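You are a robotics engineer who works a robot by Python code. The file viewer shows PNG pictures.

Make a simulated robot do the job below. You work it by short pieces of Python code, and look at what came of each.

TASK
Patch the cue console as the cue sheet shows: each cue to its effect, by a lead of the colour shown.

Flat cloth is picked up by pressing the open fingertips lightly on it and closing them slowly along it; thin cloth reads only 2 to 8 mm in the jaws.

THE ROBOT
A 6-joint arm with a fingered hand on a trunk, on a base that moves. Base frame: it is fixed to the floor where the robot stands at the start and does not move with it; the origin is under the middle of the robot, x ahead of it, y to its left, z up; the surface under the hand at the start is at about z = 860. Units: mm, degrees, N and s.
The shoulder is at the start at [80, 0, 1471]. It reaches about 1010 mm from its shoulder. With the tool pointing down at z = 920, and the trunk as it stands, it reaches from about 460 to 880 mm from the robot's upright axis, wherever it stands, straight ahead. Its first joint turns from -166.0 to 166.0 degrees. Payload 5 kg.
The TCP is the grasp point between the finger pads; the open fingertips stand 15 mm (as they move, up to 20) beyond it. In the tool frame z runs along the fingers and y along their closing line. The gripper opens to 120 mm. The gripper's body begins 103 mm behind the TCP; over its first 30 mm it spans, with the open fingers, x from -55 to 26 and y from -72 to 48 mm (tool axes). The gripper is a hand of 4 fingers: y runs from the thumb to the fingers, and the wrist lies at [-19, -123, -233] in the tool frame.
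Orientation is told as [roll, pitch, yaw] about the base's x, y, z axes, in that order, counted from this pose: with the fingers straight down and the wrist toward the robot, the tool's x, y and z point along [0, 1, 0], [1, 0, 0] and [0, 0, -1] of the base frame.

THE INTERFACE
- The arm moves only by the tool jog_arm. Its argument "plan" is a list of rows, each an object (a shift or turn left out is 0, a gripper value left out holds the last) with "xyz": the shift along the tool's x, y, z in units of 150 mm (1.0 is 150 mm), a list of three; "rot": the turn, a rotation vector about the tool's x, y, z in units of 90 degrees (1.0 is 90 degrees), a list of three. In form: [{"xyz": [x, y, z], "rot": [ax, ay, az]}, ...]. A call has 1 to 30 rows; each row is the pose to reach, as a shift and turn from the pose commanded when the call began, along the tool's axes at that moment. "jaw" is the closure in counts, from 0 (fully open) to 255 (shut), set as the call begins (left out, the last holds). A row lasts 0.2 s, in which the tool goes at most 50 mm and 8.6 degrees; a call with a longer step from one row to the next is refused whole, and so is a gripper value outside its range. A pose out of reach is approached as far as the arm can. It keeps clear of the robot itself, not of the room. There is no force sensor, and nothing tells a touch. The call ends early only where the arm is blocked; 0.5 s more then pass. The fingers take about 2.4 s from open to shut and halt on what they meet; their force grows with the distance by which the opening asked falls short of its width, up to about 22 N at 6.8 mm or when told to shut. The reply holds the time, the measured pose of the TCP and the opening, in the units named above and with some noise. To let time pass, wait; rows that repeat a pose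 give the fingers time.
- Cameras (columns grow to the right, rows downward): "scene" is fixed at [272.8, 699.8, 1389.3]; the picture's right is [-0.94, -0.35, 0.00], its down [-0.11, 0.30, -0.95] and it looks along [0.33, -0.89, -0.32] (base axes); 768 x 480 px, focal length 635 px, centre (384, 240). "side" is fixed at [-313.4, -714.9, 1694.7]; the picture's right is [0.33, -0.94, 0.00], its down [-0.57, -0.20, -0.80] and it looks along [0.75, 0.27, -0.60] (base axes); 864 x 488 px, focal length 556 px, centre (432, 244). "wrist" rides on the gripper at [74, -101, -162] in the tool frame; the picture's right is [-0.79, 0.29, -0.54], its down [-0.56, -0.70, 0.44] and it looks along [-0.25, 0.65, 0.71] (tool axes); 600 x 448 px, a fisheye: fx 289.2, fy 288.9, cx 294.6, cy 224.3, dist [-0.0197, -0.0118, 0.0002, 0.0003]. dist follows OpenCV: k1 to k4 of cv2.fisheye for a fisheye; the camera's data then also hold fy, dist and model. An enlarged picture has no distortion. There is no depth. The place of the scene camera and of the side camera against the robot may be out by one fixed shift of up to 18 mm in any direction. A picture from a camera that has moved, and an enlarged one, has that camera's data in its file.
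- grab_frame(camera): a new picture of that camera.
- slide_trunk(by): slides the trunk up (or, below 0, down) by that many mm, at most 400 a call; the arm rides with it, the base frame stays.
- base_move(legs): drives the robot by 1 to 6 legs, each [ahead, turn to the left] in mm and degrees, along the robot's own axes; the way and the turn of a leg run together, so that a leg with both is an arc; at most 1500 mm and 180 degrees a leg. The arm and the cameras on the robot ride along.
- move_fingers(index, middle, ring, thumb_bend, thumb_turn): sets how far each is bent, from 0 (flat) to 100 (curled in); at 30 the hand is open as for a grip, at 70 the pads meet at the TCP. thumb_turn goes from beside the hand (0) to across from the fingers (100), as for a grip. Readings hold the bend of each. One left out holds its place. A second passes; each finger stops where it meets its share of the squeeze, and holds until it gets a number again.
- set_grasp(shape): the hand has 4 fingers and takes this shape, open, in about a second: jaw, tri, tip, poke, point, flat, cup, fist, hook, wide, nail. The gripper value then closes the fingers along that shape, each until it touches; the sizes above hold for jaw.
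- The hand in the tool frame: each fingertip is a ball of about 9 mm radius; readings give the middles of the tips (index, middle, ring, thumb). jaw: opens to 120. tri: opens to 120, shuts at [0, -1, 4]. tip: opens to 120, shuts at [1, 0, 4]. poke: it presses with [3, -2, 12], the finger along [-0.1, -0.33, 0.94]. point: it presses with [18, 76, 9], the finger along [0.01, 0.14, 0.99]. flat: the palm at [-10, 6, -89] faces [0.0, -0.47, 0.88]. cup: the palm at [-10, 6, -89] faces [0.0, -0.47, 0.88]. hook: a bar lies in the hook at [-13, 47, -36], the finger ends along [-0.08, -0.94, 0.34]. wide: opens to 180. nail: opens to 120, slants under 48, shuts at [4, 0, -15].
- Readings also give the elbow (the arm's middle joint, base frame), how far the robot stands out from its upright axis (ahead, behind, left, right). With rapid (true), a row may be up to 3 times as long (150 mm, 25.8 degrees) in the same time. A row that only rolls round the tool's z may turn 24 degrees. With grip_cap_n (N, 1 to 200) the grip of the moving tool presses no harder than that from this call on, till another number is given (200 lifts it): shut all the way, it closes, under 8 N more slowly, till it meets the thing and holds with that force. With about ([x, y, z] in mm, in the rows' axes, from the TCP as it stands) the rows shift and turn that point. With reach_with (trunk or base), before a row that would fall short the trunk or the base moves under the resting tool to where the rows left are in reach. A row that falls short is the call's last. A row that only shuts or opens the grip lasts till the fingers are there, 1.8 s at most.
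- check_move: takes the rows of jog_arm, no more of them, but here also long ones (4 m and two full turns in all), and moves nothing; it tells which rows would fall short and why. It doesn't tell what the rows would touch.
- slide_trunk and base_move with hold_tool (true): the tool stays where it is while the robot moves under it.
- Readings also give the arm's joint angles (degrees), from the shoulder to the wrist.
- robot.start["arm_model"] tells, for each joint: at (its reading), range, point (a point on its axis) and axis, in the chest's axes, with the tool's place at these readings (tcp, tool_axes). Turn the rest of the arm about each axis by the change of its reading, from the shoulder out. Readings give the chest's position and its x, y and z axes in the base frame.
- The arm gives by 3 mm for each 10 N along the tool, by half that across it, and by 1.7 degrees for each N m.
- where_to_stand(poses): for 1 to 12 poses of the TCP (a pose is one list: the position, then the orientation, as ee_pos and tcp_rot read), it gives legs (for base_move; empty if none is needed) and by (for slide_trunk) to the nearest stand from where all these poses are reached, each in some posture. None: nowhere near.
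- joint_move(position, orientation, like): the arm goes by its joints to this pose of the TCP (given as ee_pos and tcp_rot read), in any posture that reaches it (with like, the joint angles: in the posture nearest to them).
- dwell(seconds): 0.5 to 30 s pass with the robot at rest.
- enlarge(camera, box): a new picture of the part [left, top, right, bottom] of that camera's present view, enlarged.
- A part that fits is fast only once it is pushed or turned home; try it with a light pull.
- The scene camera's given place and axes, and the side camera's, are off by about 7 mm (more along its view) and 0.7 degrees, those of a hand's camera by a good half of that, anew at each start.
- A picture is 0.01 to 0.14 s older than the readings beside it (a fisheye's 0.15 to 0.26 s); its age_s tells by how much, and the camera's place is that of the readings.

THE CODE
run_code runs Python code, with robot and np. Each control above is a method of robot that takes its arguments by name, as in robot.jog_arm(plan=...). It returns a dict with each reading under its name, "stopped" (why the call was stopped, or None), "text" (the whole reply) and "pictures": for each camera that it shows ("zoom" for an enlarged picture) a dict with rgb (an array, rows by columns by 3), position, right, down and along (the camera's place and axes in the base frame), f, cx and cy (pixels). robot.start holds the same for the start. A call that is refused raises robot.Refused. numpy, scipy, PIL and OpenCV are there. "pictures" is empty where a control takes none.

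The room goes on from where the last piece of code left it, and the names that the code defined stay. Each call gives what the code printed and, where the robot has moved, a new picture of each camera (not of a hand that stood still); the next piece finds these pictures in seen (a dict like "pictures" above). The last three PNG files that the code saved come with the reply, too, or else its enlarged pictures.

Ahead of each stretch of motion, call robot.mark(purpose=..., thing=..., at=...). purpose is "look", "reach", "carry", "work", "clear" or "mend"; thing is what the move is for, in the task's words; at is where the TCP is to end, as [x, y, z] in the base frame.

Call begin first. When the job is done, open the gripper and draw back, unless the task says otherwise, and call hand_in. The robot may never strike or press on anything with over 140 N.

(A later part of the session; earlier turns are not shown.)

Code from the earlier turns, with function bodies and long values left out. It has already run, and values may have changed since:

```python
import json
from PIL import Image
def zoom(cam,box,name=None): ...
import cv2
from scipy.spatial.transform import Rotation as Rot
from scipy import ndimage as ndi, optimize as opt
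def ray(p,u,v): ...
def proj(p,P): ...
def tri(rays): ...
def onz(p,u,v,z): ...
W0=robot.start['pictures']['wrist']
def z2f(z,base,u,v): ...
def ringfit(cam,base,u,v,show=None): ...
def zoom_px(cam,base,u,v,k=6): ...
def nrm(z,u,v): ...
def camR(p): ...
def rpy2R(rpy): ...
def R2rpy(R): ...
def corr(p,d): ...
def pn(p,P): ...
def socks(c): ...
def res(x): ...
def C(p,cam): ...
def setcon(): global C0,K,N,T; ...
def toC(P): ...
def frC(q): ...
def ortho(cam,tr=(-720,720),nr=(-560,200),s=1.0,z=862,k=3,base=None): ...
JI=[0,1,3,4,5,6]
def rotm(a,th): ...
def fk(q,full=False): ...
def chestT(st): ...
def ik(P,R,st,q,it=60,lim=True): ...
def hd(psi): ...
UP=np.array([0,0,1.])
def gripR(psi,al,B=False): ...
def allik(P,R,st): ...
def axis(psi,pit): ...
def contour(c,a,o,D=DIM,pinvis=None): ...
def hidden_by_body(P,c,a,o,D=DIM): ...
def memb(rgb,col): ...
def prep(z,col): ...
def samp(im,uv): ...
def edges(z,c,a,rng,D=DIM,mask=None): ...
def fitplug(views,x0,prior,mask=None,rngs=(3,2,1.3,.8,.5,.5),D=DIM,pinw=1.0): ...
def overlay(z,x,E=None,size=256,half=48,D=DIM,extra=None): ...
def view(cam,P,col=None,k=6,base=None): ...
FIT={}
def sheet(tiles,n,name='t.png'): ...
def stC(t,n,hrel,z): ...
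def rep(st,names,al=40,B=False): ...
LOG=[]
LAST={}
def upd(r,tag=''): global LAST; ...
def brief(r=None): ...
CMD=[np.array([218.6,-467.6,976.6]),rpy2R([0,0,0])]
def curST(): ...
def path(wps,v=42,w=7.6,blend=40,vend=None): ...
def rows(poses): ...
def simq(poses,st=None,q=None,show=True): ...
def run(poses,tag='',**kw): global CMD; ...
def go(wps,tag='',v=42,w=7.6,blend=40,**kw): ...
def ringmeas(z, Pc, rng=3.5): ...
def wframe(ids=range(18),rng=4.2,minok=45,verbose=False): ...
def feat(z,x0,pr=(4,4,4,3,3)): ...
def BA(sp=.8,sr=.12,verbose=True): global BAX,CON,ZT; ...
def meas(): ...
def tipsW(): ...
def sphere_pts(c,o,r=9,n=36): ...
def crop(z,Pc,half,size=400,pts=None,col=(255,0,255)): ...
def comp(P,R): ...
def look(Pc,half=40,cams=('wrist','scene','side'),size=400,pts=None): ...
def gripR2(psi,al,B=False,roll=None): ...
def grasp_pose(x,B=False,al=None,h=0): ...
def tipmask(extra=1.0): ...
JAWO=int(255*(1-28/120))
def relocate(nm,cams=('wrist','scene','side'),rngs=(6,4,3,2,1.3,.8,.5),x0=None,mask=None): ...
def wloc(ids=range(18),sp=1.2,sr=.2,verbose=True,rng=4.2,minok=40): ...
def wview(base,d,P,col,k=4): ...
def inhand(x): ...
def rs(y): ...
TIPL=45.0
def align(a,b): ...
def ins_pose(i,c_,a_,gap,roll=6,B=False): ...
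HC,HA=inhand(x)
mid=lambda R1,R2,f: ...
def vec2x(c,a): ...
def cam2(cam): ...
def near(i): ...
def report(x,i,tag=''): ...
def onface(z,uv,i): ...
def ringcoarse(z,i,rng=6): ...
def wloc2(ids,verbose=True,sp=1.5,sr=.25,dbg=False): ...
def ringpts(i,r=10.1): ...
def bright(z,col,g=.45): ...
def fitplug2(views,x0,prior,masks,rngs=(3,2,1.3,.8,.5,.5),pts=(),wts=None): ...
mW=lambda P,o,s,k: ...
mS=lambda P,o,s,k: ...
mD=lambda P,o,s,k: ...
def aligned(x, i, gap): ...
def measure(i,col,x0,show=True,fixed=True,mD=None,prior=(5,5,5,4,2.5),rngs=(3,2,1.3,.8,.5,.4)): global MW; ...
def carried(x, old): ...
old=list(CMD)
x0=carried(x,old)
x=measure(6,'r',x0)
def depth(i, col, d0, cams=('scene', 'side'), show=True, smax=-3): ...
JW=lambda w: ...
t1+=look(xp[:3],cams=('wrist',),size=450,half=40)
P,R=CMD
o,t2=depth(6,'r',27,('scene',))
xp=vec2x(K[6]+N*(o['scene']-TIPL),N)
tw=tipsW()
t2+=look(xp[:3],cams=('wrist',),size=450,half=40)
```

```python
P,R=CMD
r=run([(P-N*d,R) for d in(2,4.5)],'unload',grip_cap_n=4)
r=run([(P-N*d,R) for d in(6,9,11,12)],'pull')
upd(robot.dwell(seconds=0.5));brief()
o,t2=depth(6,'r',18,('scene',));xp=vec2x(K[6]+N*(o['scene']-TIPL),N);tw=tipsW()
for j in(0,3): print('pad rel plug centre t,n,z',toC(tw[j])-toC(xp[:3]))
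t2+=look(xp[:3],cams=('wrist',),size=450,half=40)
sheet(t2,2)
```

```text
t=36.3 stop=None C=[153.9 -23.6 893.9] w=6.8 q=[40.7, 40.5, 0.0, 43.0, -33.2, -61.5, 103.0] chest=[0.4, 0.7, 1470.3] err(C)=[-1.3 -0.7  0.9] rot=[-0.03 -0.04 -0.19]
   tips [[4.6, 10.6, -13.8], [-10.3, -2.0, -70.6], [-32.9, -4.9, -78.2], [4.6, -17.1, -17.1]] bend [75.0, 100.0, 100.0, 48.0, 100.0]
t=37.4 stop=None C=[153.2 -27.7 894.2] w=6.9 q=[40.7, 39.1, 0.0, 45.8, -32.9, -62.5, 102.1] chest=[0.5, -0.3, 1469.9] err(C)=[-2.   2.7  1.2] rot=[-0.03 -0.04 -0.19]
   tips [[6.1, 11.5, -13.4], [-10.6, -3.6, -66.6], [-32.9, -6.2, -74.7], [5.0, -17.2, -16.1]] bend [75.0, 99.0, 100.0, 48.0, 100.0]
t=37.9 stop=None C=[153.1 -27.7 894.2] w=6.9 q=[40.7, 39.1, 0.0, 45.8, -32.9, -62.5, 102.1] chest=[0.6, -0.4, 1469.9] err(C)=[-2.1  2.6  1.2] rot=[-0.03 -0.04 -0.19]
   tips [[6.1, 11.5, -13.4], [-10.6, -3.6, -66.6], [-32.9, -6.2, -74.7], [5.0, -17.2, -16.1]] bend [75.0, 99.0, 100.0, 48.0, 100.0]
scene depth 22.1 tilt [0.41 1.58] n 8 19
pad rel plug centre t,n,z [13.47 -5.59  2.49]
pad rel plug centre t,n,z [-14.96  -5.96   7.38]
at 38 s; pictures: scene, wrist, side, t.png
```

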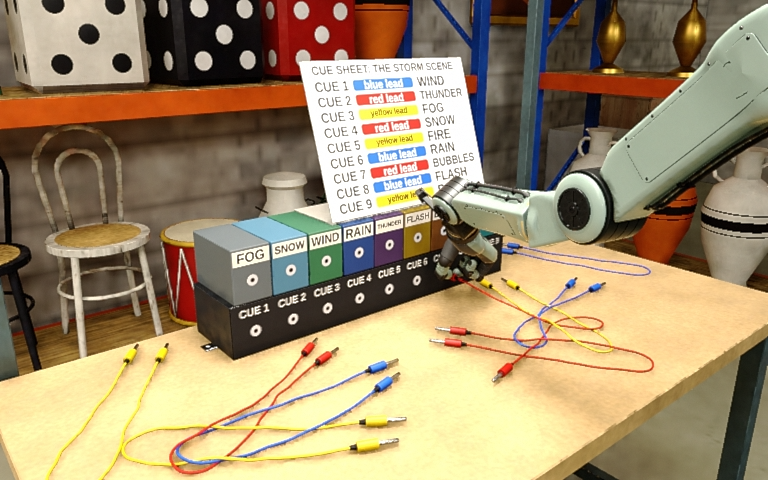

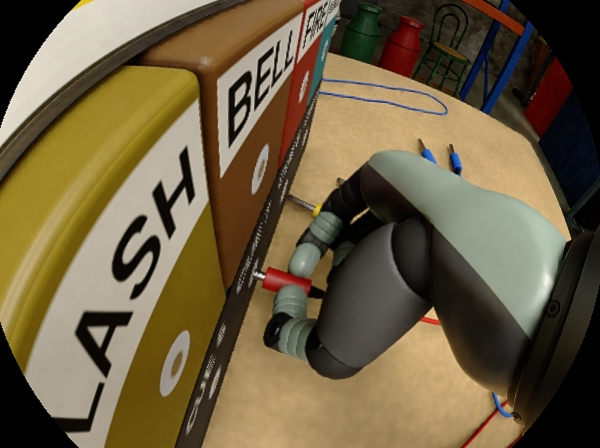

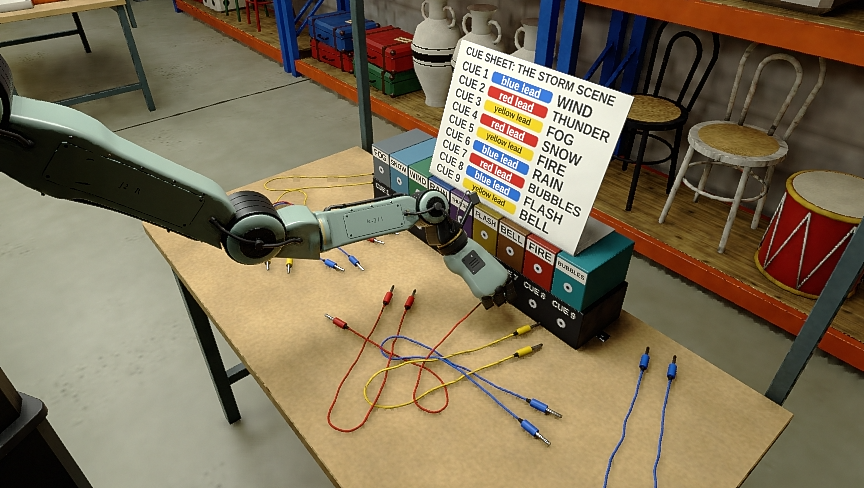

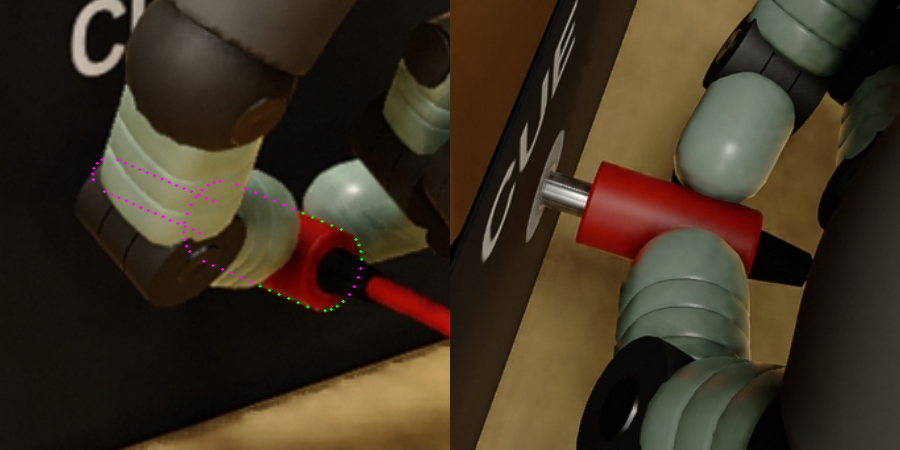

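```python
P,R=CMD
# pads were 5.8 behind the centre with 2.7 of give; want 26 behind, on the axis
P2=P-N*(26-5.8-2.7)-UP*4.8+T*.4
r=run([(P+N*1,R),(P-N*2,R),(P+(P2-P)*.5,R),(P+(P2-P)*.9,R),(P2,R)],'behind',jaw=JW(16))
r=run([tuple(CMD)],'close',jaw=255,grip_cap_n=12)
o,t1=depth(6,'r',22,('scene',));xp=vec2x(K[6]+N*(22.1-TIPL),N);tw=tipsW()
for j in(0,3): print('pad rel plug centre t,n,z',toC(tw[j])-toC(xp[:3]))
t1+=look(xp[:3]-10*N,cams=('wrist',),size=450,half=40)
sheet(t1,2)
```

```text
t=40.2 stop=None C=[154.  -47.3 889.4] w=15.9 q=[41.1, 35.1, 0.0, 52.2, -32.1, -64.5, 100.3] chest=[0.3, 0.1, 1469.9] err(C)=[-1.6  0.5  1.2] rot=[-0.15 -0.11  0.08]
   tips [[5.2, 17.5, -13.8], [-10.7, -3.7, -56.2], [-32.2, -8.2, -66.1], [2.2, -17.7, -15.6]] bend [73.0, 93.0, 95.0, 48.0, 100.0]
t=41.5 stop=None C=[153.9 -47.3 889.1] w=0.5 q=[41.1, 35.1, 0.0, 52.2, -32.1, -64.5, 100.4] chest=[0.5, 0.0, 1469.9] err(C)=[-1.7  0.6  0.9] rot=[-0.15 -0.11  0.08]
   tips [[6.8, 6.2, -15.5], [-11.7, -5.0, -59.7], [-33.5, -8.0, -68.6], [2.3, -14.0, -17.1]] bend [76.0, 95.0, 97.0, 48.0, 100.0]
scene depth 22.0 tilt [-0.06  0.01] n 8 8
pad rel plug centre t,n,z [  9.15 -25.12   0.11]
pad rel plug centre t,n,z [-11.26 -28.52   1.75]
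at 41 s; pictures: scene, wrist, side, t.png
```

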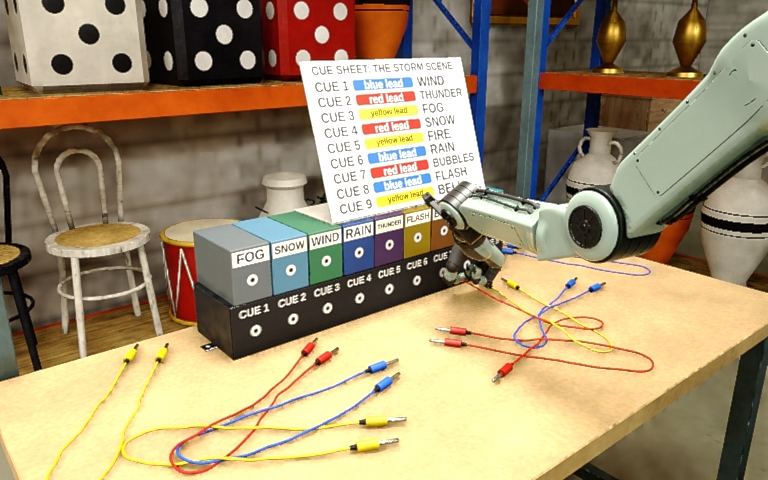

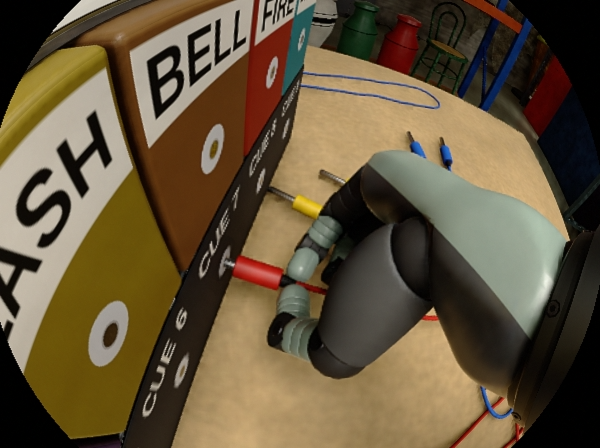

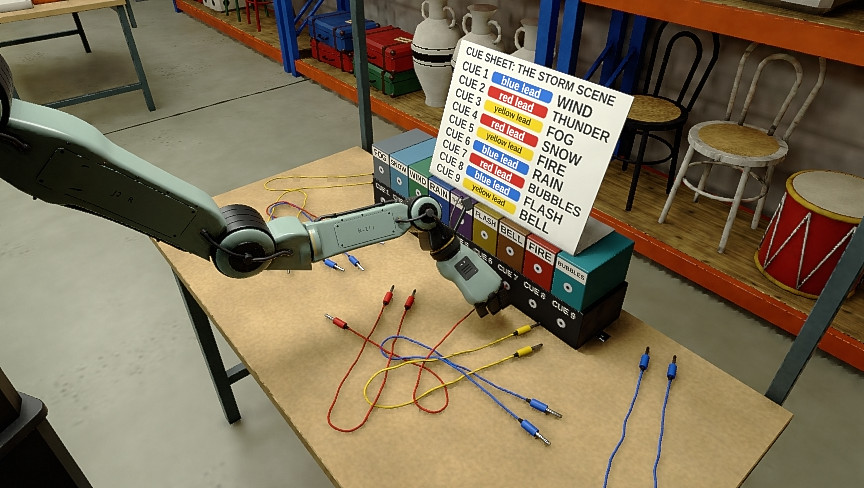

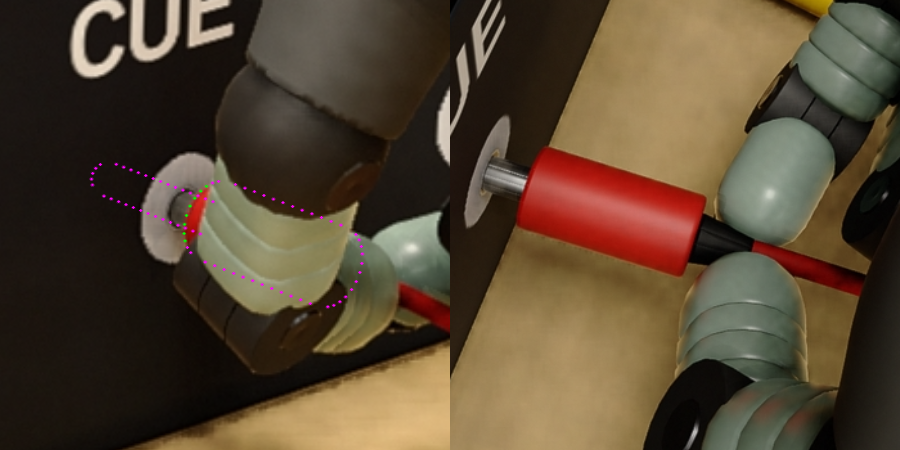

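```python
P,R=CMD
r=run([(P+N*d+T*.6,R) for d in(3,6,9,12,15,17.5,19)],'home',grip_cap_n=200)
upd(robot.dwell(seconds=0.5));brief()
o,t1=depth(6,'r',28,('scene',));xp=vec2x(K[6]+N*(o['scene']-TIPL),N);tw=tipsW()
for j in(0,3): print('pad rel plug centre t,n,z',toC(tw[j])-toC(xp[:3]))
t1+=look(xp[:3],cams=('wrist',),size=450,half=40)
sheet(t1,2)
```

```text
t=43.1 stop=None C=[155.5 -38.  888.4] w=0.0 q=[40.9, 38.2, 0.0, 46.0, -33.0, -62.2, 102.5] chest=[-2.8, 2.6, 1470.5] err(C)=[-0.7 -9.1  0.2] rot=[-0.24  0.01  0.26]
   tips [[6.5, 4.9, -14.7], [-10.6, -3.5, -68.9], [-32.5, -4.9, -78.4], [1.0, -13.1, -18.1]] bend [76.0, 100.0, 100.0, 48.0, 100.0]
t=43.6 stop=None C=[155.5 -38.  888.4] w=0.0 q=[40.9, 38.1, 0.0, 46.0, -33.0, -62.2, 102.6] chest=[-2.8, 2.5, 1470.5] err(C)=[-0.7 -9.1  0.2] rot=[-0.24  0.01  0.26]
   tips [[6.5, 4.9, -14.7], [-10.6, -3.5, -68.9], [-32.5, -4.9, -78.4], [1.0, -13.1, -18.1]] bend [76.0, 100.0, 100.0, 48.0, 100.0]
scene depth 29.4 tilt [-0.09  0.02] n 11 11
pad rel plug centre t,n,z [  9.43 -23.01  -1.3 ]
pad rel plug centre t,n,z [ -8.81 -28.16   1.32]
at 44 s; pictures: scene, wrist, side, t.png
```

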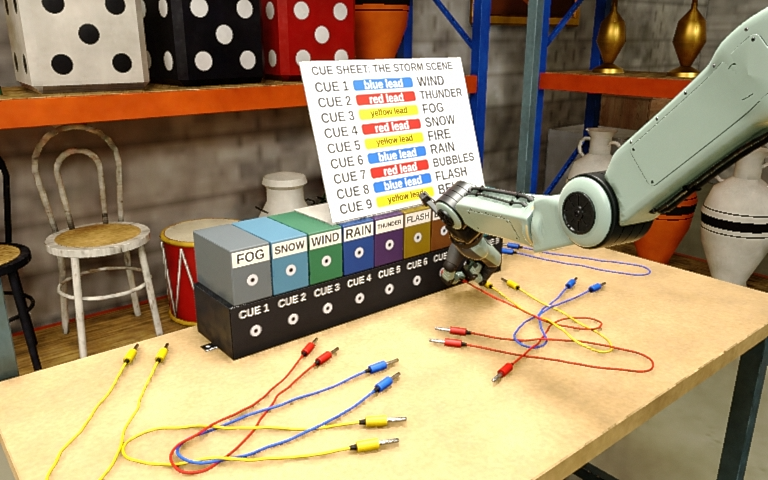

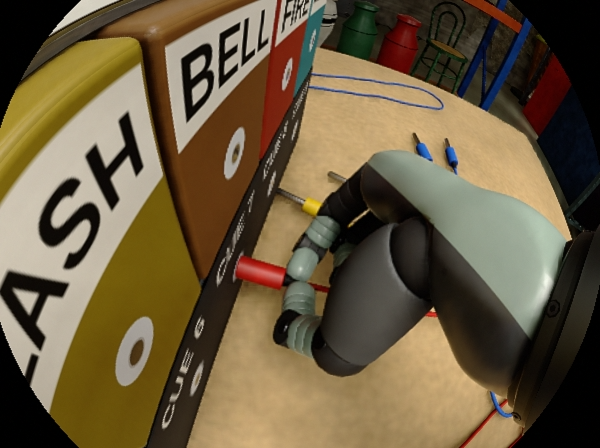

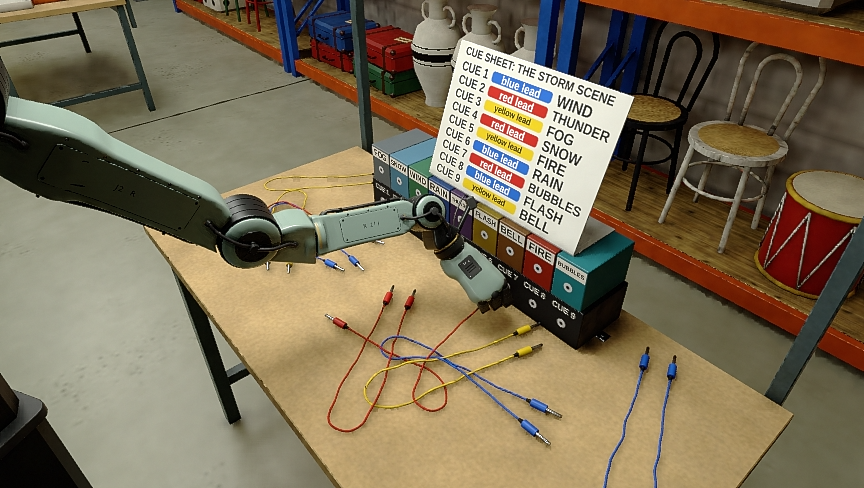

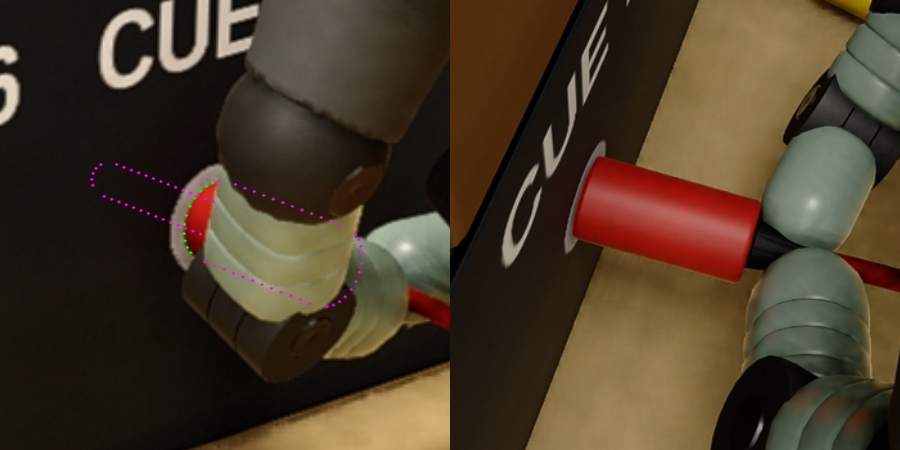

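```python
def locate(nm,cams=('scene','side'),x0=None,rngs=(8,6,4,3,2,1.3,.8,.5),show=True,size=300):
    x0=np.array(FIT[nm] if x0 is None else x0,float);x0[2]=867.5;x0[4]=0
    vs=[view(cm,x0[:3],nm[0].lower()) for cm in cams];vs=[v for v in vs if v is not None]
    x,E=fitplug(vs,x0,[10,10,.5 if len(vs)>1 else .02,12,.3],rngs=rngs)
    print(nm,toC(x[:3]),'psi %.1f'%x[3],'n',[int(e[2].sum()) for e in E],'moved %.1f'%np.linalg.norm(x[:2]-FIT[nm][:2]));FIT[nm]=x
    tiles=[overlay(z,x,e,size,50) for z,e in zip(vs,E)]
    if show: sheet(tiles,len(tiles))
    return tiles
tl=locate('Y3a',('side',))
P,R=CMD
r=run([(P-N*d,R) for d in(4,8,10.5,11.5)],'pull',grip_cap_n=5)
robot.mark(purpose='reach',thing='first plug of the yellow lead for BELL',at=FIT['Y3a'][:3].round().tolist())
Pg,Rg=grasp_pose(FIT['Y3a'],h=26)
P,R=CMD
ps=[(P,R)]*2+path([(P+UP*40-N*10,R),(Pg+UP*30,Rg),(Pg,Rg)],v=34,blend=22);simq(ps)
r=run(ps,'to Y3a',jaw=JAWO)
upd(robot.dwell(seconds=0.5))
o,t1=depth(6,'r',28,('scene',),show=False)
o=relocate('Y3a',('wrist',))
sheet([cv2.resize(t,(330,330)) for t in tl+t1]+[np.array(Image.open('t.png'))[:,:330]],3)
```

```text
Y3a [235.18 -72.81 867.5 ] psi 35.5 n [31] moved 2.3
t=44.9 stop=None C=[154.9 -40.5 889.9] w=0.0 q=[41.0, 36.9, 0.0, 48.9, -32.5, -63.2, 101.4] chest=[-0.4, 0.6, 1470.4] err(C)=[-1.3 -0.1  1.7] rot=[-0.24  0.09  0.04]
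   tips [[6.2, 5.7, -13.6], [-10.9, -3.2, -67.7], [-33.1, -5.8, -76.9], [1.9, -14.0, -17.4]] bend [76.0, 100.0, 100.0, 48.0, 100.0]
rows 10 maxerr 16.5 qmin [ 41.  35.  24. -46. -74.  98.] qmax [ 42.  50.  59. -32. -63. 137.] maxstep 16 elbow [ -18. -490. 1157.]
t=47.9 stop=None C=[231.5 -70.1 905.8] w=28.0 q=[41.6, 53.8, 0.0, 15.6, -47.5, -69.4, 139.0] chest=[-0.5, 0.5, 1470.4] err(C)=[-4.4  2.3 23.8] rot=[ 0.95 -0.1  -1.42]
   tips [[3.0, 24.3, -14.0], [-11.2, -4.1, -55.2], [-32.4, -8.0, -66.4], [2.6, -23.4, -17.1]] bend [71.0, 93.0, 95.0, 48.0, 100.0]
scene depth 29.6 tilt [-0.61  1.04] n 20 44
Y3a wrist [228.13 -74.99 867.5 ] psi 43.3 n 15
at 48 s; pictures: scene, wrist, side, t.png
```

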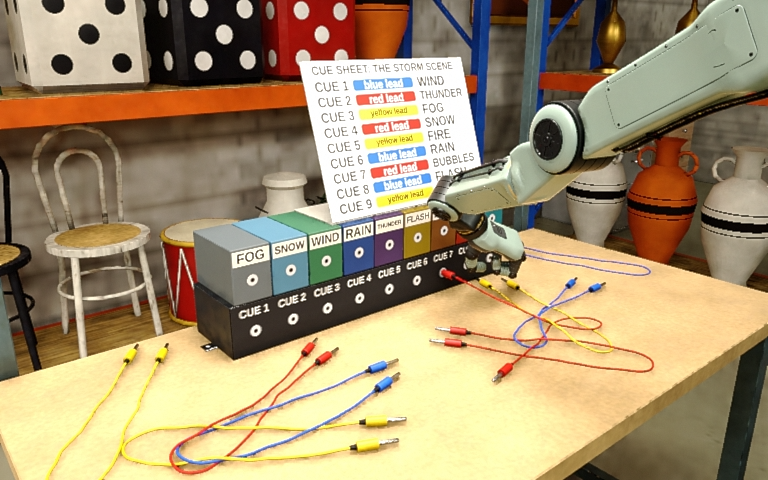

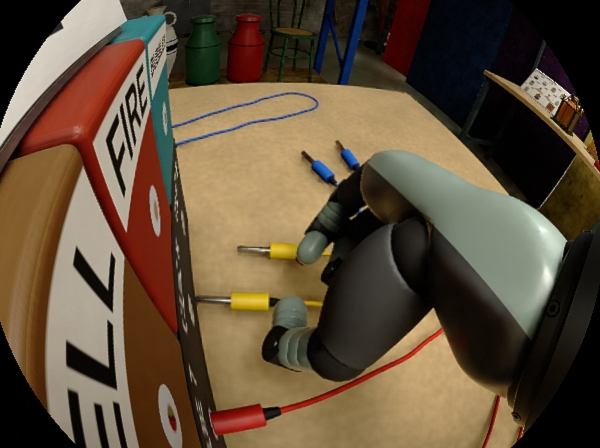

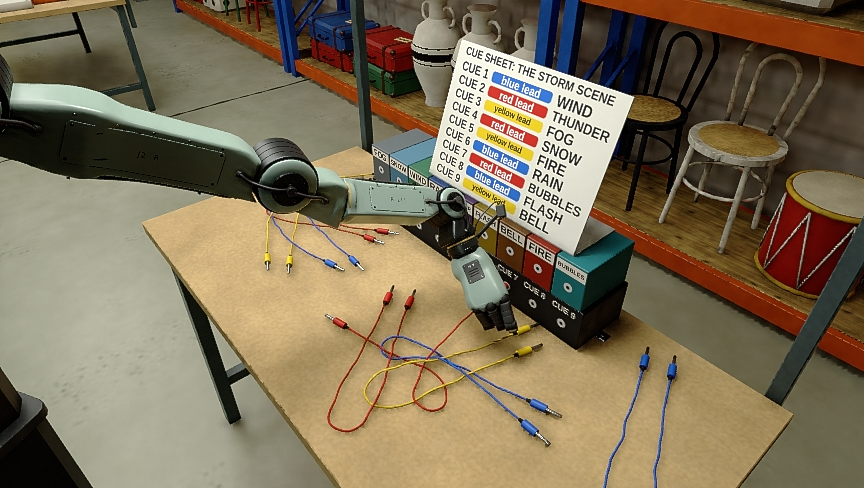

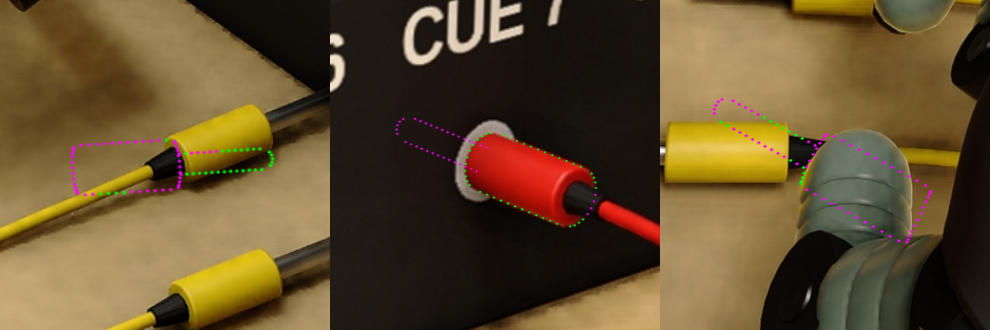

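```python
print(LOG[-2][1]['stopped'],LAST['text'][:700])
print(robot.check_move(plan=[{'xyz':[0,0,0]}])['text']);print(tipsW(),CMD[0]+np.array(LAST['fingertips'])@CMD[1].T)
def coarse(vs,x0,R=45,dpsi=40,step=2.5,pit=0):
    best=(-9,None);gs=np.arange(-R,R+.1,step);G=np.stack(np.meshgrid(gs,gs),-1).reshape(-1,2);Cc=np.c_[x0[:2]+G,np.full(len(G),x0[2])]
    for z in vs: z['dk']=cv2.GaussianBlur((z['rgb'].max(2)<70).astype(np.float32),(0,0),2);z['mb']=cv2.GaussianBlur(z['m'],(0,0),2)
    for psi in x0[3]+np.arange(-dpsi,dpsi+.1,5):
        a=axis(psi,pit);tot=np.zeros(len(Cc))
        for z in vs:
            w=z['position']-x0[:3];w/=np.linalg.norm(w);e2=np.cross(a,w);e2/=np.linalg.norm(e2)
            ins=np.array([s*a+u*e2 for s in(-11,-5,1,7,12) for u in(-5.5,0,5.5)]);out=np.array([s*a+u*e2 for s in(-10,0,10) for u in(-10.5,10.5)]+[s*a for s in(33,38,43)])
            f=lambda im,o:samp(im,proj(z,(Cc[:,None]+o[None]).reshape(-1,3)).reshape(len(Cc),-1,2)).mean(1)
            tot+=f(z['mb'],ins)-f(z['mb'],out)+.3*f(z['dk'],np.array([-19*a,-22*a]))+.15*f(z['mb'],np.array([-28*a,-31*a]))
        k=tot.argmax()
        if tot[k]>best[0]: best=(tot[k],np.r_[Cc[k],psi,pit])
    return best[1],best[0]/len(vs)
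def locate(nm,cams=('scene','side'),x0=None,R=22,dpsi=30,show=True,size=300,k=None):
    x0=np.array(FIT[nm] if x0 is None else (np.r_[frC([x0[0],x0[1],867.5]),x0[2],0] if len(x0)==3 else x0),float);x0[2]=867.5;x0[4]=0;vs=[]
    for cm in cams:
        b=robot.grab_frame(camera='wrist')['pictures']['wrist'] if cm=='wrist' else None
        v=view(cm,x0[:3]+8*hd(x0[3]),nm[0].lower(),k=k or(2.6 if cm=='wrist' else 6),base=b)
        if v is not None: vs.append(v)
    xc,sc=coarse(vs,x0,R,dpsi,2)
    x,E=fitplug(vs,xc,[5,5,1 if len(vs)>1 else .02,6,.3],rngs=(2.5,2,1.3,.8,.5),mask=tipmask())
    print(nm,cams,toC(x[:3]),'psi %.1f'%x[3],'score %.2f'%sc,'n',[int(e[2].sum()) for e in E],'moved %.1f'%np.linalg.norm(x[:2]-FIT[nm][:2]));FIT[nm]=x
    tiles=[overlay(z,x,e,size,50) for z,e in zip(vs,E)]
    if show: sheet(tiles,len(tiles))
    return tiles
tl=locate('Y3a',('wrist',),(243,-45,15))+locate('Y3b',('side','wrist'),(286,-84,14));sheet(tl,3)
P,R=meas();print('cam',toC(P+R@[72.6,-100,-163]))
```

```text
None clock: 48.4
ee_pos: [514.7, -599.6, 905.7]
tcp_rot: [26.8, 0.1, -153.8]
gripper_width: 28.0
shape: nail
bend: [71.0, 93.0, 95.0, 48.0, 100.0]
fingertips: [[3.0, 24.3, -14.0], [-11.2, -4.1, -55.2], [-32.4, -8.0, -66.4], [2.6, -23.4, -17.1]]
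joint angles: [41.6, 53.8, 0.0, 15.6, -47.5, -69.5, 138.9]
elbow: [343.4, -231.6, 1267.7]
trunk travel left (down, up): [-750.0, 90.0]
robot x, y, heading: [-0.0, -1.0, -0.0]
stands out: [630.0, 296.0, 338.0, 626.0]
chest position: [-0.4, 0.4, 1470.4]
chest axes: [[1.0, 0.0, -0.0001], [0.0, 1.0, 0.0002], [0.0001, -0.0002, 1.0]]
every row is in reach
fingertips at the last pose, as now bent (base frame): [[490.0, -605.0, 921.0], [502.0, -565.0, 951.0], [495.0, -542.0, 951.0], [533.0, -583.0, 924.0]]
[[ 491.27 -607.08  919.51]
 [ 502.91 -566.52  949.93]
 [ 495.82 -543.29  950.37]
 [ 533.29 -584.45  922.18]] [[ 486.96 -608.96  895.79]
 [ 499.93 -568.69  926.05]
 [ 493.62 -545.24  926.41]
 [ 529.71 -587.72  898.37]]
Y3a ('wrist',) [245.27 -42.82 867.5 ] psi 12.9 score 1.14 n [80] moved 31.6
Y3b ('side', 'wrist') [287.97 -86.71 867.64] psi 14.2 score 1.06 n [64, 60] moved 0.2
cam [ 143.67  -22.2  1084.1 ]
at 48 s; pictures: scene, wrist, side, t.png
```

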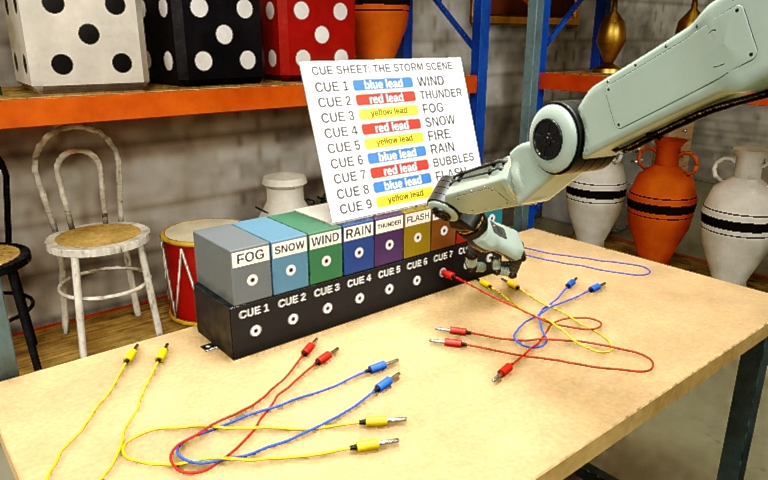

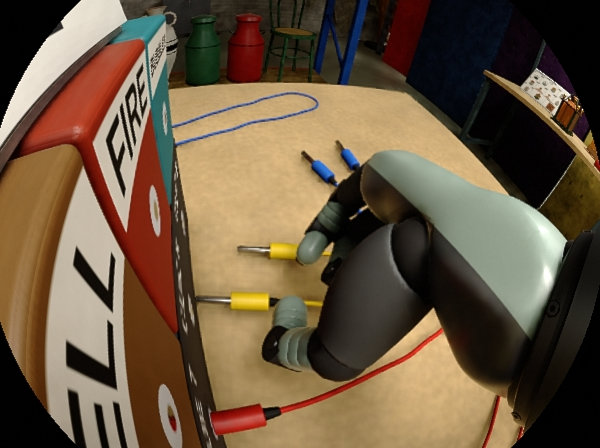

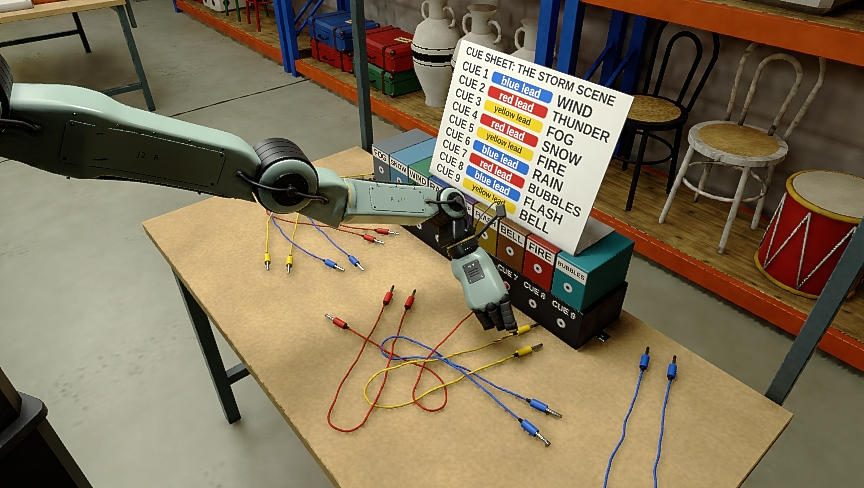

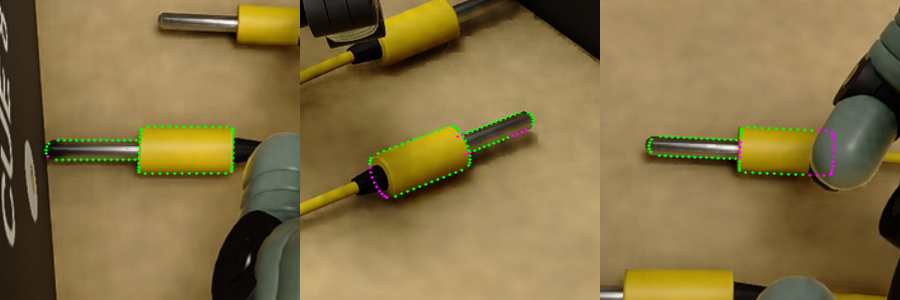

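```python
import re
def sync(verbose=True):
    global CMD
    ft=np.array(LAST['fingertips']);A=[];B=[];rs=np.random.RandomState(0)
    for k in range(14):
        d=rs.uniform(-1,1,3)*(250 if k>3 else 3)
        t=robot.check_move(plan=[{'xyz':(d/150).tolist()}])['text']
        m=re.search(r'as now bent \(base frame\): (\[\[.*?\]\])',t)
        if m: A.append(ft+d);B.append(np.array(json.loads(m.group(1))))
    A=np.vstack(A);B=np.vstack(B);R=Rot.align_vectors(B-B.mean(0),A-A.mean(0))[0].as_matrix();P=B.mean(0)-R@A.mean(0)
    if verbose: print('sync n',len(A),'res %.2f'%np.std(B-A@R.T-P),'dP',toC(P)-toC(CMD[0]),'dR',np.degrees(Rot.from_matrix(CMD[1].T@R).as_rotvec()),'vs meas',toC(P)-toC(meas()[0]))
    CMD=[P,R]
sync()
HC0,HA0=HC.copy(),np.array([.895,-.06,.44]);HA0/=np.linalg.norm(HA0)
def poses_for(items):
    out=[]
    for it in items:
        if isinstance(it,int): out.append((it,ins_pose(it,HC0,HA0,-19)))
        else: out.append((it,grasp_pose(FIT[it])))
    return out
def rep(st,items):
    cp,cR=chestT(st);s=''
    for nm,(P,R) in poses_for(items):
        sol=[q for q in allik(P,R,st) if q[5]<0]
        if not sol: s+='   %s: --\n'%nm;continue
        q=sol[0];el=toC(cR@fk(q,True)[2][2]+cp);s+='   %s: %s elbow %s\n'%(nm,q[JI].round(0).astype(int).tolist(),el.round(0))
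    print(s)
rep([0,0,0,1370],['Y3a',15,'Y3b',8,'R3a',17,'R2b',3,10,'B2a','B2b',5,7,14,12])
for st in[(230,-800,-90,1320),(250,-800,0,1370)]:
    print(st);rep(stC(*st),['B2a','B2b','B3a','B3b',5,7,14,12,'R3a',17,'R2b',3,10])
```

```text
sync n 56 res 0.44 dP [-5.3   0.65 24.65] dR [ 0.96 -0.15 -1.27] vs meas [-0.9  -1.51  0.9 ]
   Y3a: [45, 41, 51, -39, -68, 104] elbow [   9. -463. 1086.]
   15: [41, 41, 75, -28, -88, 86] elbow [ -13. -455. 1089.]
   Y3b: [50, 35, 60, -37, -70, 98] elbow [  22. -497. 1060.]
   8: [54, 47, 48, -24, -64, 85] elbow [  62. -451. 1120.]
   R3a: [61, 3, 108, 44, -98, -27] elbow [ -37. -694.  966.]
   17: [54, 49, 60, -22, -77, 79] elbow [  65. -444. 1130.]
   R2b: [33, 1, 111, -15, -70, 60] elbow [ -66. -701.  964.]
   3: [20, 38, 65, -36, -88, 111] elbow [-120. -473. 1071.]
   10: [7, 48, 60, -39, -101, 117] elbow [-201. -444. 1129.]
   B2a: --
   B2b: --
   5: [34, 36, 68, -32, -81, 98] elbow [ -51. -477. 1064.]
   7: [48, 41, 59, -27, -71, 88] elbow [  20. -464. 1089.]
   14: [34, 40, 77, -32, -93, 91] elbow [ -50. -458. 1082.]
   12: [20, 41, 75, -37, -99, 103] elbow [-123. -456. 1089.]

(230, -800, -90, 1320)
   B2a: --
   B2b: --
   B3a: --
   B3b: --
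   5: --
   7: [-106, 52, 45, -38, -87, 118] elbow [ 216. -468. 1101.]
   14: --
   12: --
   R3a: [-115, 10, 108, 17, -77, 19] elbow [ 264. -699.  927.]
   17: [-100, 52, 62, -36, -97, 103] elbow [ 253. -460. 1100.]
   R2b: [-130, 28, 82, -39, -87, 98] elbow [ 166. -628.  978.]
   3: --
   10: --

(250, -800, 0, 1370)
   B2a: --
   B2b: --
   B3a: [13, 44, 44, -22, -48, 73] elbow [ 319. -416. 1105.]
   B3b: [16, 58, 16, -26, -34, 77] elbow [ 352. -369. 1186.]
   5: [-26, 42, 56, -39, -94, 125] elbow [ 118. -447. 1096.]
   7: [-12, 34, 72, -37, -91, 110] elbow [ 195. -468. 1052.]
   14: [-26, 45, 67, -40, -104, 116] elbow [ 113. -435. 1110.]
   12: [-37, 64, 28, -39, -96, 137] elbow [  21. -412. 1228.]
   R3a: [-21, -5, 117, 20, -72, 13] elbow [ 249. -718.  961.]
   17: [-5, 36, 84, -35, -99, 96] elbow [ 226. -450. 1064.]
   R2b: [-41, 12, 97, -39, -87, 99] elbow [ 169. -626.  980.]
   3: --
   10: --
at 48 s; pictures: scene, wrist, side
```

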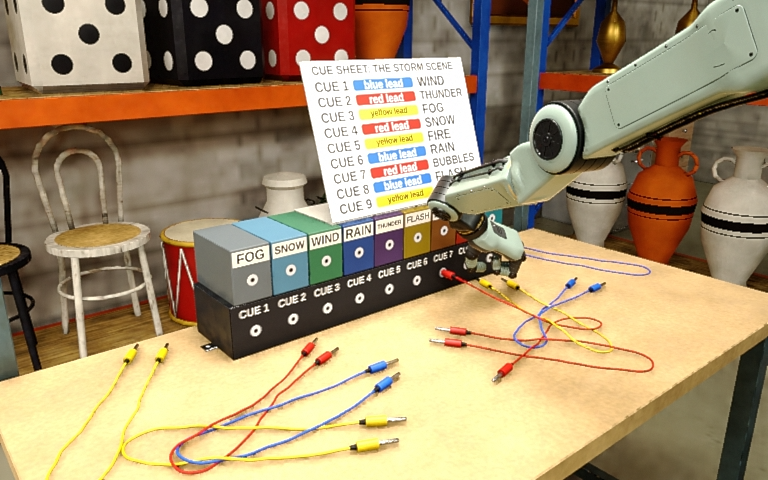

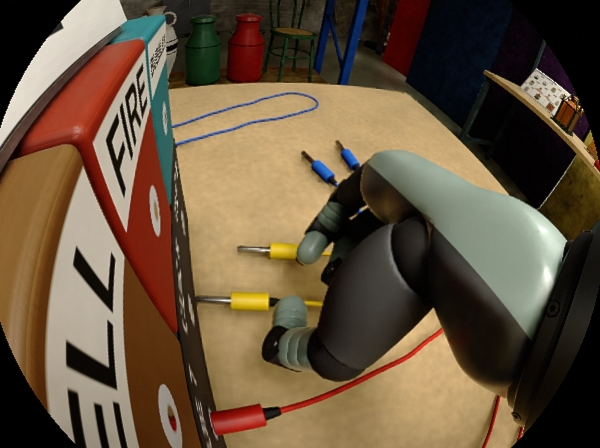

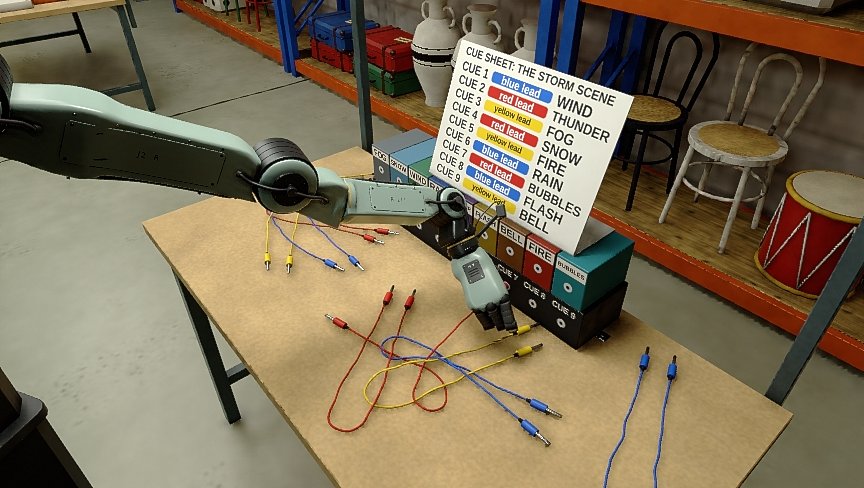

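```python
r=upd(robot.slide_trunk(by=-100,hold_tool=True));brief();sync()
CAMT=np.array([72.6,-100,-163.])
def camclear(P,R):
    # least distance of the hand camera's cube from the console and the sheet
    cb=camR(W0);Rc=rpy2R([0,.1,0]).T@cb
    pts=np.array([CAMT+Rc@[a,b,c] for a in(-12,12) for b in(-12,12) for c in(-4,-30)]);q=toC(P+pts@R.T)
    def boxd(q,lo,hi): return np.linalg.norm(np.maximum(0,np.maximum(lo-q,q-hi)),axis=1).min()
    d1=boxd(q,np.array([-345,0,850]),np.array([345,150,1058]))
    d2=min(((19+.315*(z-1060))-n) if -140<t<305 and z>1050 else 99 for t,n,z in q)
    return round(d1,1),round(d2,1)
Pg,Rg=grasp_pose(FIT['Y3a'],h=20);print(camclear(Pg,Rg),camclear(*grasp_pose(FIT['Y3a'])))
r=go([(Pg+UP*14,mid(CMD[1],Rg,.8)),(Pg,Rg)],'hover',v=30,blend=15)
upd(robot.dwell(seconds=0.5));old=FIT['Y3a'].copy()
tl=locate('Y3a',('wrist',),R=6,dpsi=5,size=400)
tw=tipsW();print(toC(tw[0])-toC(FIT['Y3a'][:3]),toC(tw[3])-toC(FIT['Y3a'][:3]))
```

```text
t=50.6 stop=None C=[231.4 -70.7 906.1] w=28.0 q=[41.7, 44.6, 0.0, 51.1, -43.7, -88.1, 119.7] chest=[0.1, -0.1, 1373.0] err(C)=[ 0.8  1.  -0.5] rot=[ 0.03 -0.15 -0.46]
   tips [[3.0, 24.3, -14.0], [-11.2, -4.1, -55.2], [-32.4, -8.0, -66.4], [2.6, -23.4, -17.1]] bend [71.0, 93.0, 95.0, 48.0, 100.0]
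sync n 56 res 0.42 dP [ 0.62  0.5  -1.13] dR [-0.01 -0.01 -0.01] vs meas [-0.22 -0.52 -0.62]
(np.float64(16.2), np.float64(35.3)) (np.float64(14.8), np.float64(33.9))
rows 5 maxerr 0.0 qmin [ 42.  40.  52. -43. -86. 102.] qmax [ 45.  44.  54. -38. -71. 118.] maxstep 6 elbow [   9. -465. 1088.]
t=52.0 stop=None C=[247.7 -41.1 876.4] w=28.0 q=[45.5, 40.3, 0.0, 53.9, -38.6, -70.4, 102.2] chest=[0.2, -0.1, 1373.0] err(C)=[1.9 1.  0.4] rot=[-0.04  0.1   0.07]
   tips [[3.0, 24.3, -14.0], [-11.2, -4.1, -55.2], [-32.4, -8.0, -66.4], [2.6, -23.4, -17.1]] bend [71.0, 93.0, 95.0, 48.0, 100.0]
Y3a ('wrist',) [244.95 -43.53 867.5 ] psi 12.8 score 0.84 n [64] moved 0.8
[25.64 -6.63 22.93] [-21.23   2.41  25.51]
at 53 s; pictures: scene, wrist, side, t.png
```

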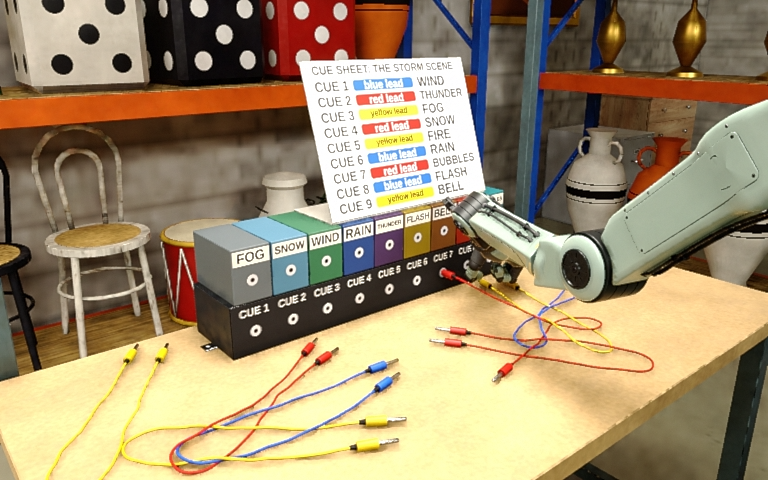

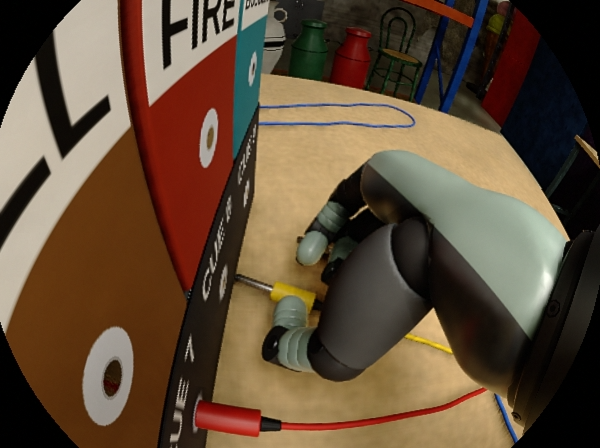

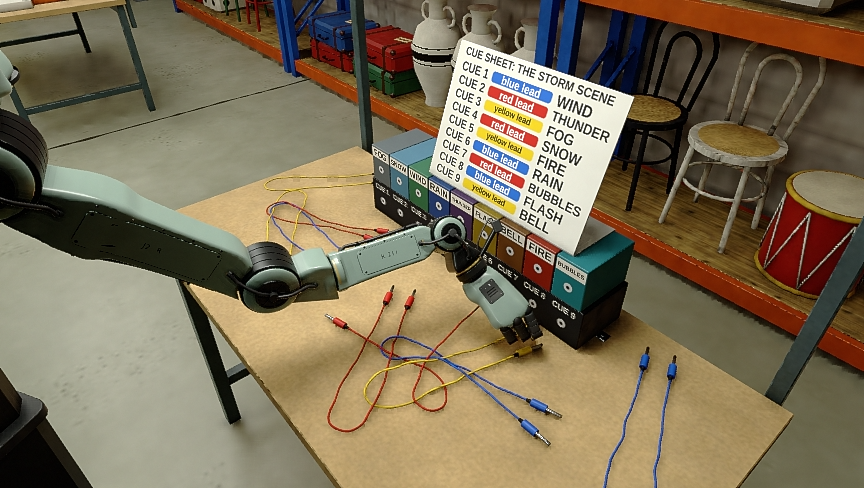

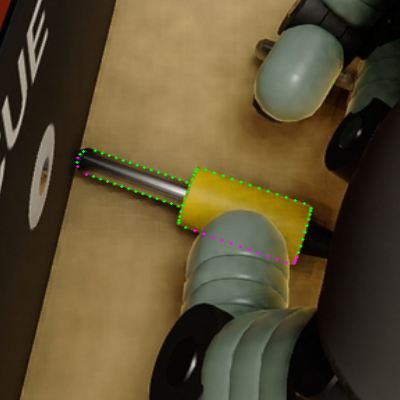

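```python
def down(nm,dpsi=0,side=-1.5,**kw):
    x=FIT[nm].copy();x[3]+=dpsi
    Pg,Rg=grasp_pose(x,**kw);e=meas()[0]-CMD[0];e[2]=0
    r=go([(Pg+side*Rg[:,1]*.5-.6*e,Rg)],'down',v=13);tw=tipsW()
    a=hd(FIT[nm][3]);l=np.cross(a,UP)
    print('pads along,lat,z',[np.round([(t-FIT[nm][:3])@a,(t-FIT[nm][:3])@l,t[2]],1).tolist() for t in tw[[0,3]]])
    return max(tw[0][2],tw[3][2])
def shut(nm):
    global HC,HA
    r=run([tuple(CMD)],'close',jaw=255,grip_cap_n=6)
    b=robot.grab_frame(camera='wrist')['pictures']['wrist'];z=view('wrist',FIT[nm][:3]+14*hd(FIT[nm][3]),nm[0].lower(),k=4,base=b)
    xc,sc=coarse([z],FIT[nm],6,10,1.5)
    x,E=fitplug([z],xc,[5,5,.02,6,.3],rngs=(2.5,2,1.3,.8,.5),mask=tipmask())
    HC,HA=inhand(x);print('in hand',HC,HA,'n',E[0][2].sum());FIT[nm]=x
    return overlay(z,x,E[0],400,45)
h=down('Y3a')
if h<875.6:
    t=shut('Y3a');sheet([t],1)
    if 5<LAST['gripper_width']<11:
        robot.mark(purpose='carry',thing='first plug of the yellow lead to BELL',at=(K[15]-55*N).round().tolist())
        P,R=CMD;r=run([(P+UP*h-N*b,R) for h,b in((5,.5),(13,2),(22,5),(32,9),(42,13))],'lift')
```

```text
rows 4 maxerr 0.0 qmin [ 45.  40.  51. -39. -70. 103.] qmax [ 45.  40.  53. -39. -68. 104.] maxstep 1 elbow [   8. -465. 1087.]
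t=53.8 stop=None C=[244.4 -43.  855.3] w=28.0 q=[45.2, 40.2, 0.0, 50.8, -39.5, -68.0, 104.8] chest=[0.2, -0.2, 1373.0] err(C)=[ 0.9  0.3 -0.7] rot=[-0.12  0.1   0.23]
   tips [[3.0, 24.3, -14.0], [-11.2, -4.1, -55.2], [-32.4, -8.0, -66.4], [2.6, -23.4, -17.1]] bend [71.0, 93.0, 95.0, 48.0, 100.0]
pads along,lat,z [[-3.5, 23.6, 869.1], [-5.0, -24.1, 871.7]]
t=55.5 stop=None C=[244.  -43.8 856.3] w=8.6 q=[45.2, 40.1, 0.0, 51.0, -39.5, -68.1, 104.7] chest=[0.0, -0.1, 1373.0] err(C)=[ 0.6 -0.5  0.3] rot=[-0.12  0.2   0.23]
   tips [[5.3, 11.8, -14.7], [-11.6, -4.2, -61.5], [-32.6, -8.2, -71.8], [2.6, -16.5, -17.3]] bend [74.0, 96.0, 98.0, 48.0, 100.0]
in hand [ 7.76 -3.06 -8.61] [0.89 0.03 0.46] n 58
t=57.0 stop=None C=[245.2 -56.1 898.5] w=8.6 q=[45.6, 37.5, 0.0, 62.8, -37.4, -75.1, 98.3] chest=[0.1, -0.1, 1373.0] err(C)=[1.8 0.2 0.5] rot=[-0.12  0.1   0.23]
   tips [[5.3, 11.8, -14.7], [-12.4, -2.3, -69.3], [-34.2, -5.1, -77.9], [3.2, -17.0, -16.6]] bend [74.0, 100.0, 100.0, 48.0, 100.0]
at 57 s; pictures: scene, wrist, side, t.png
```

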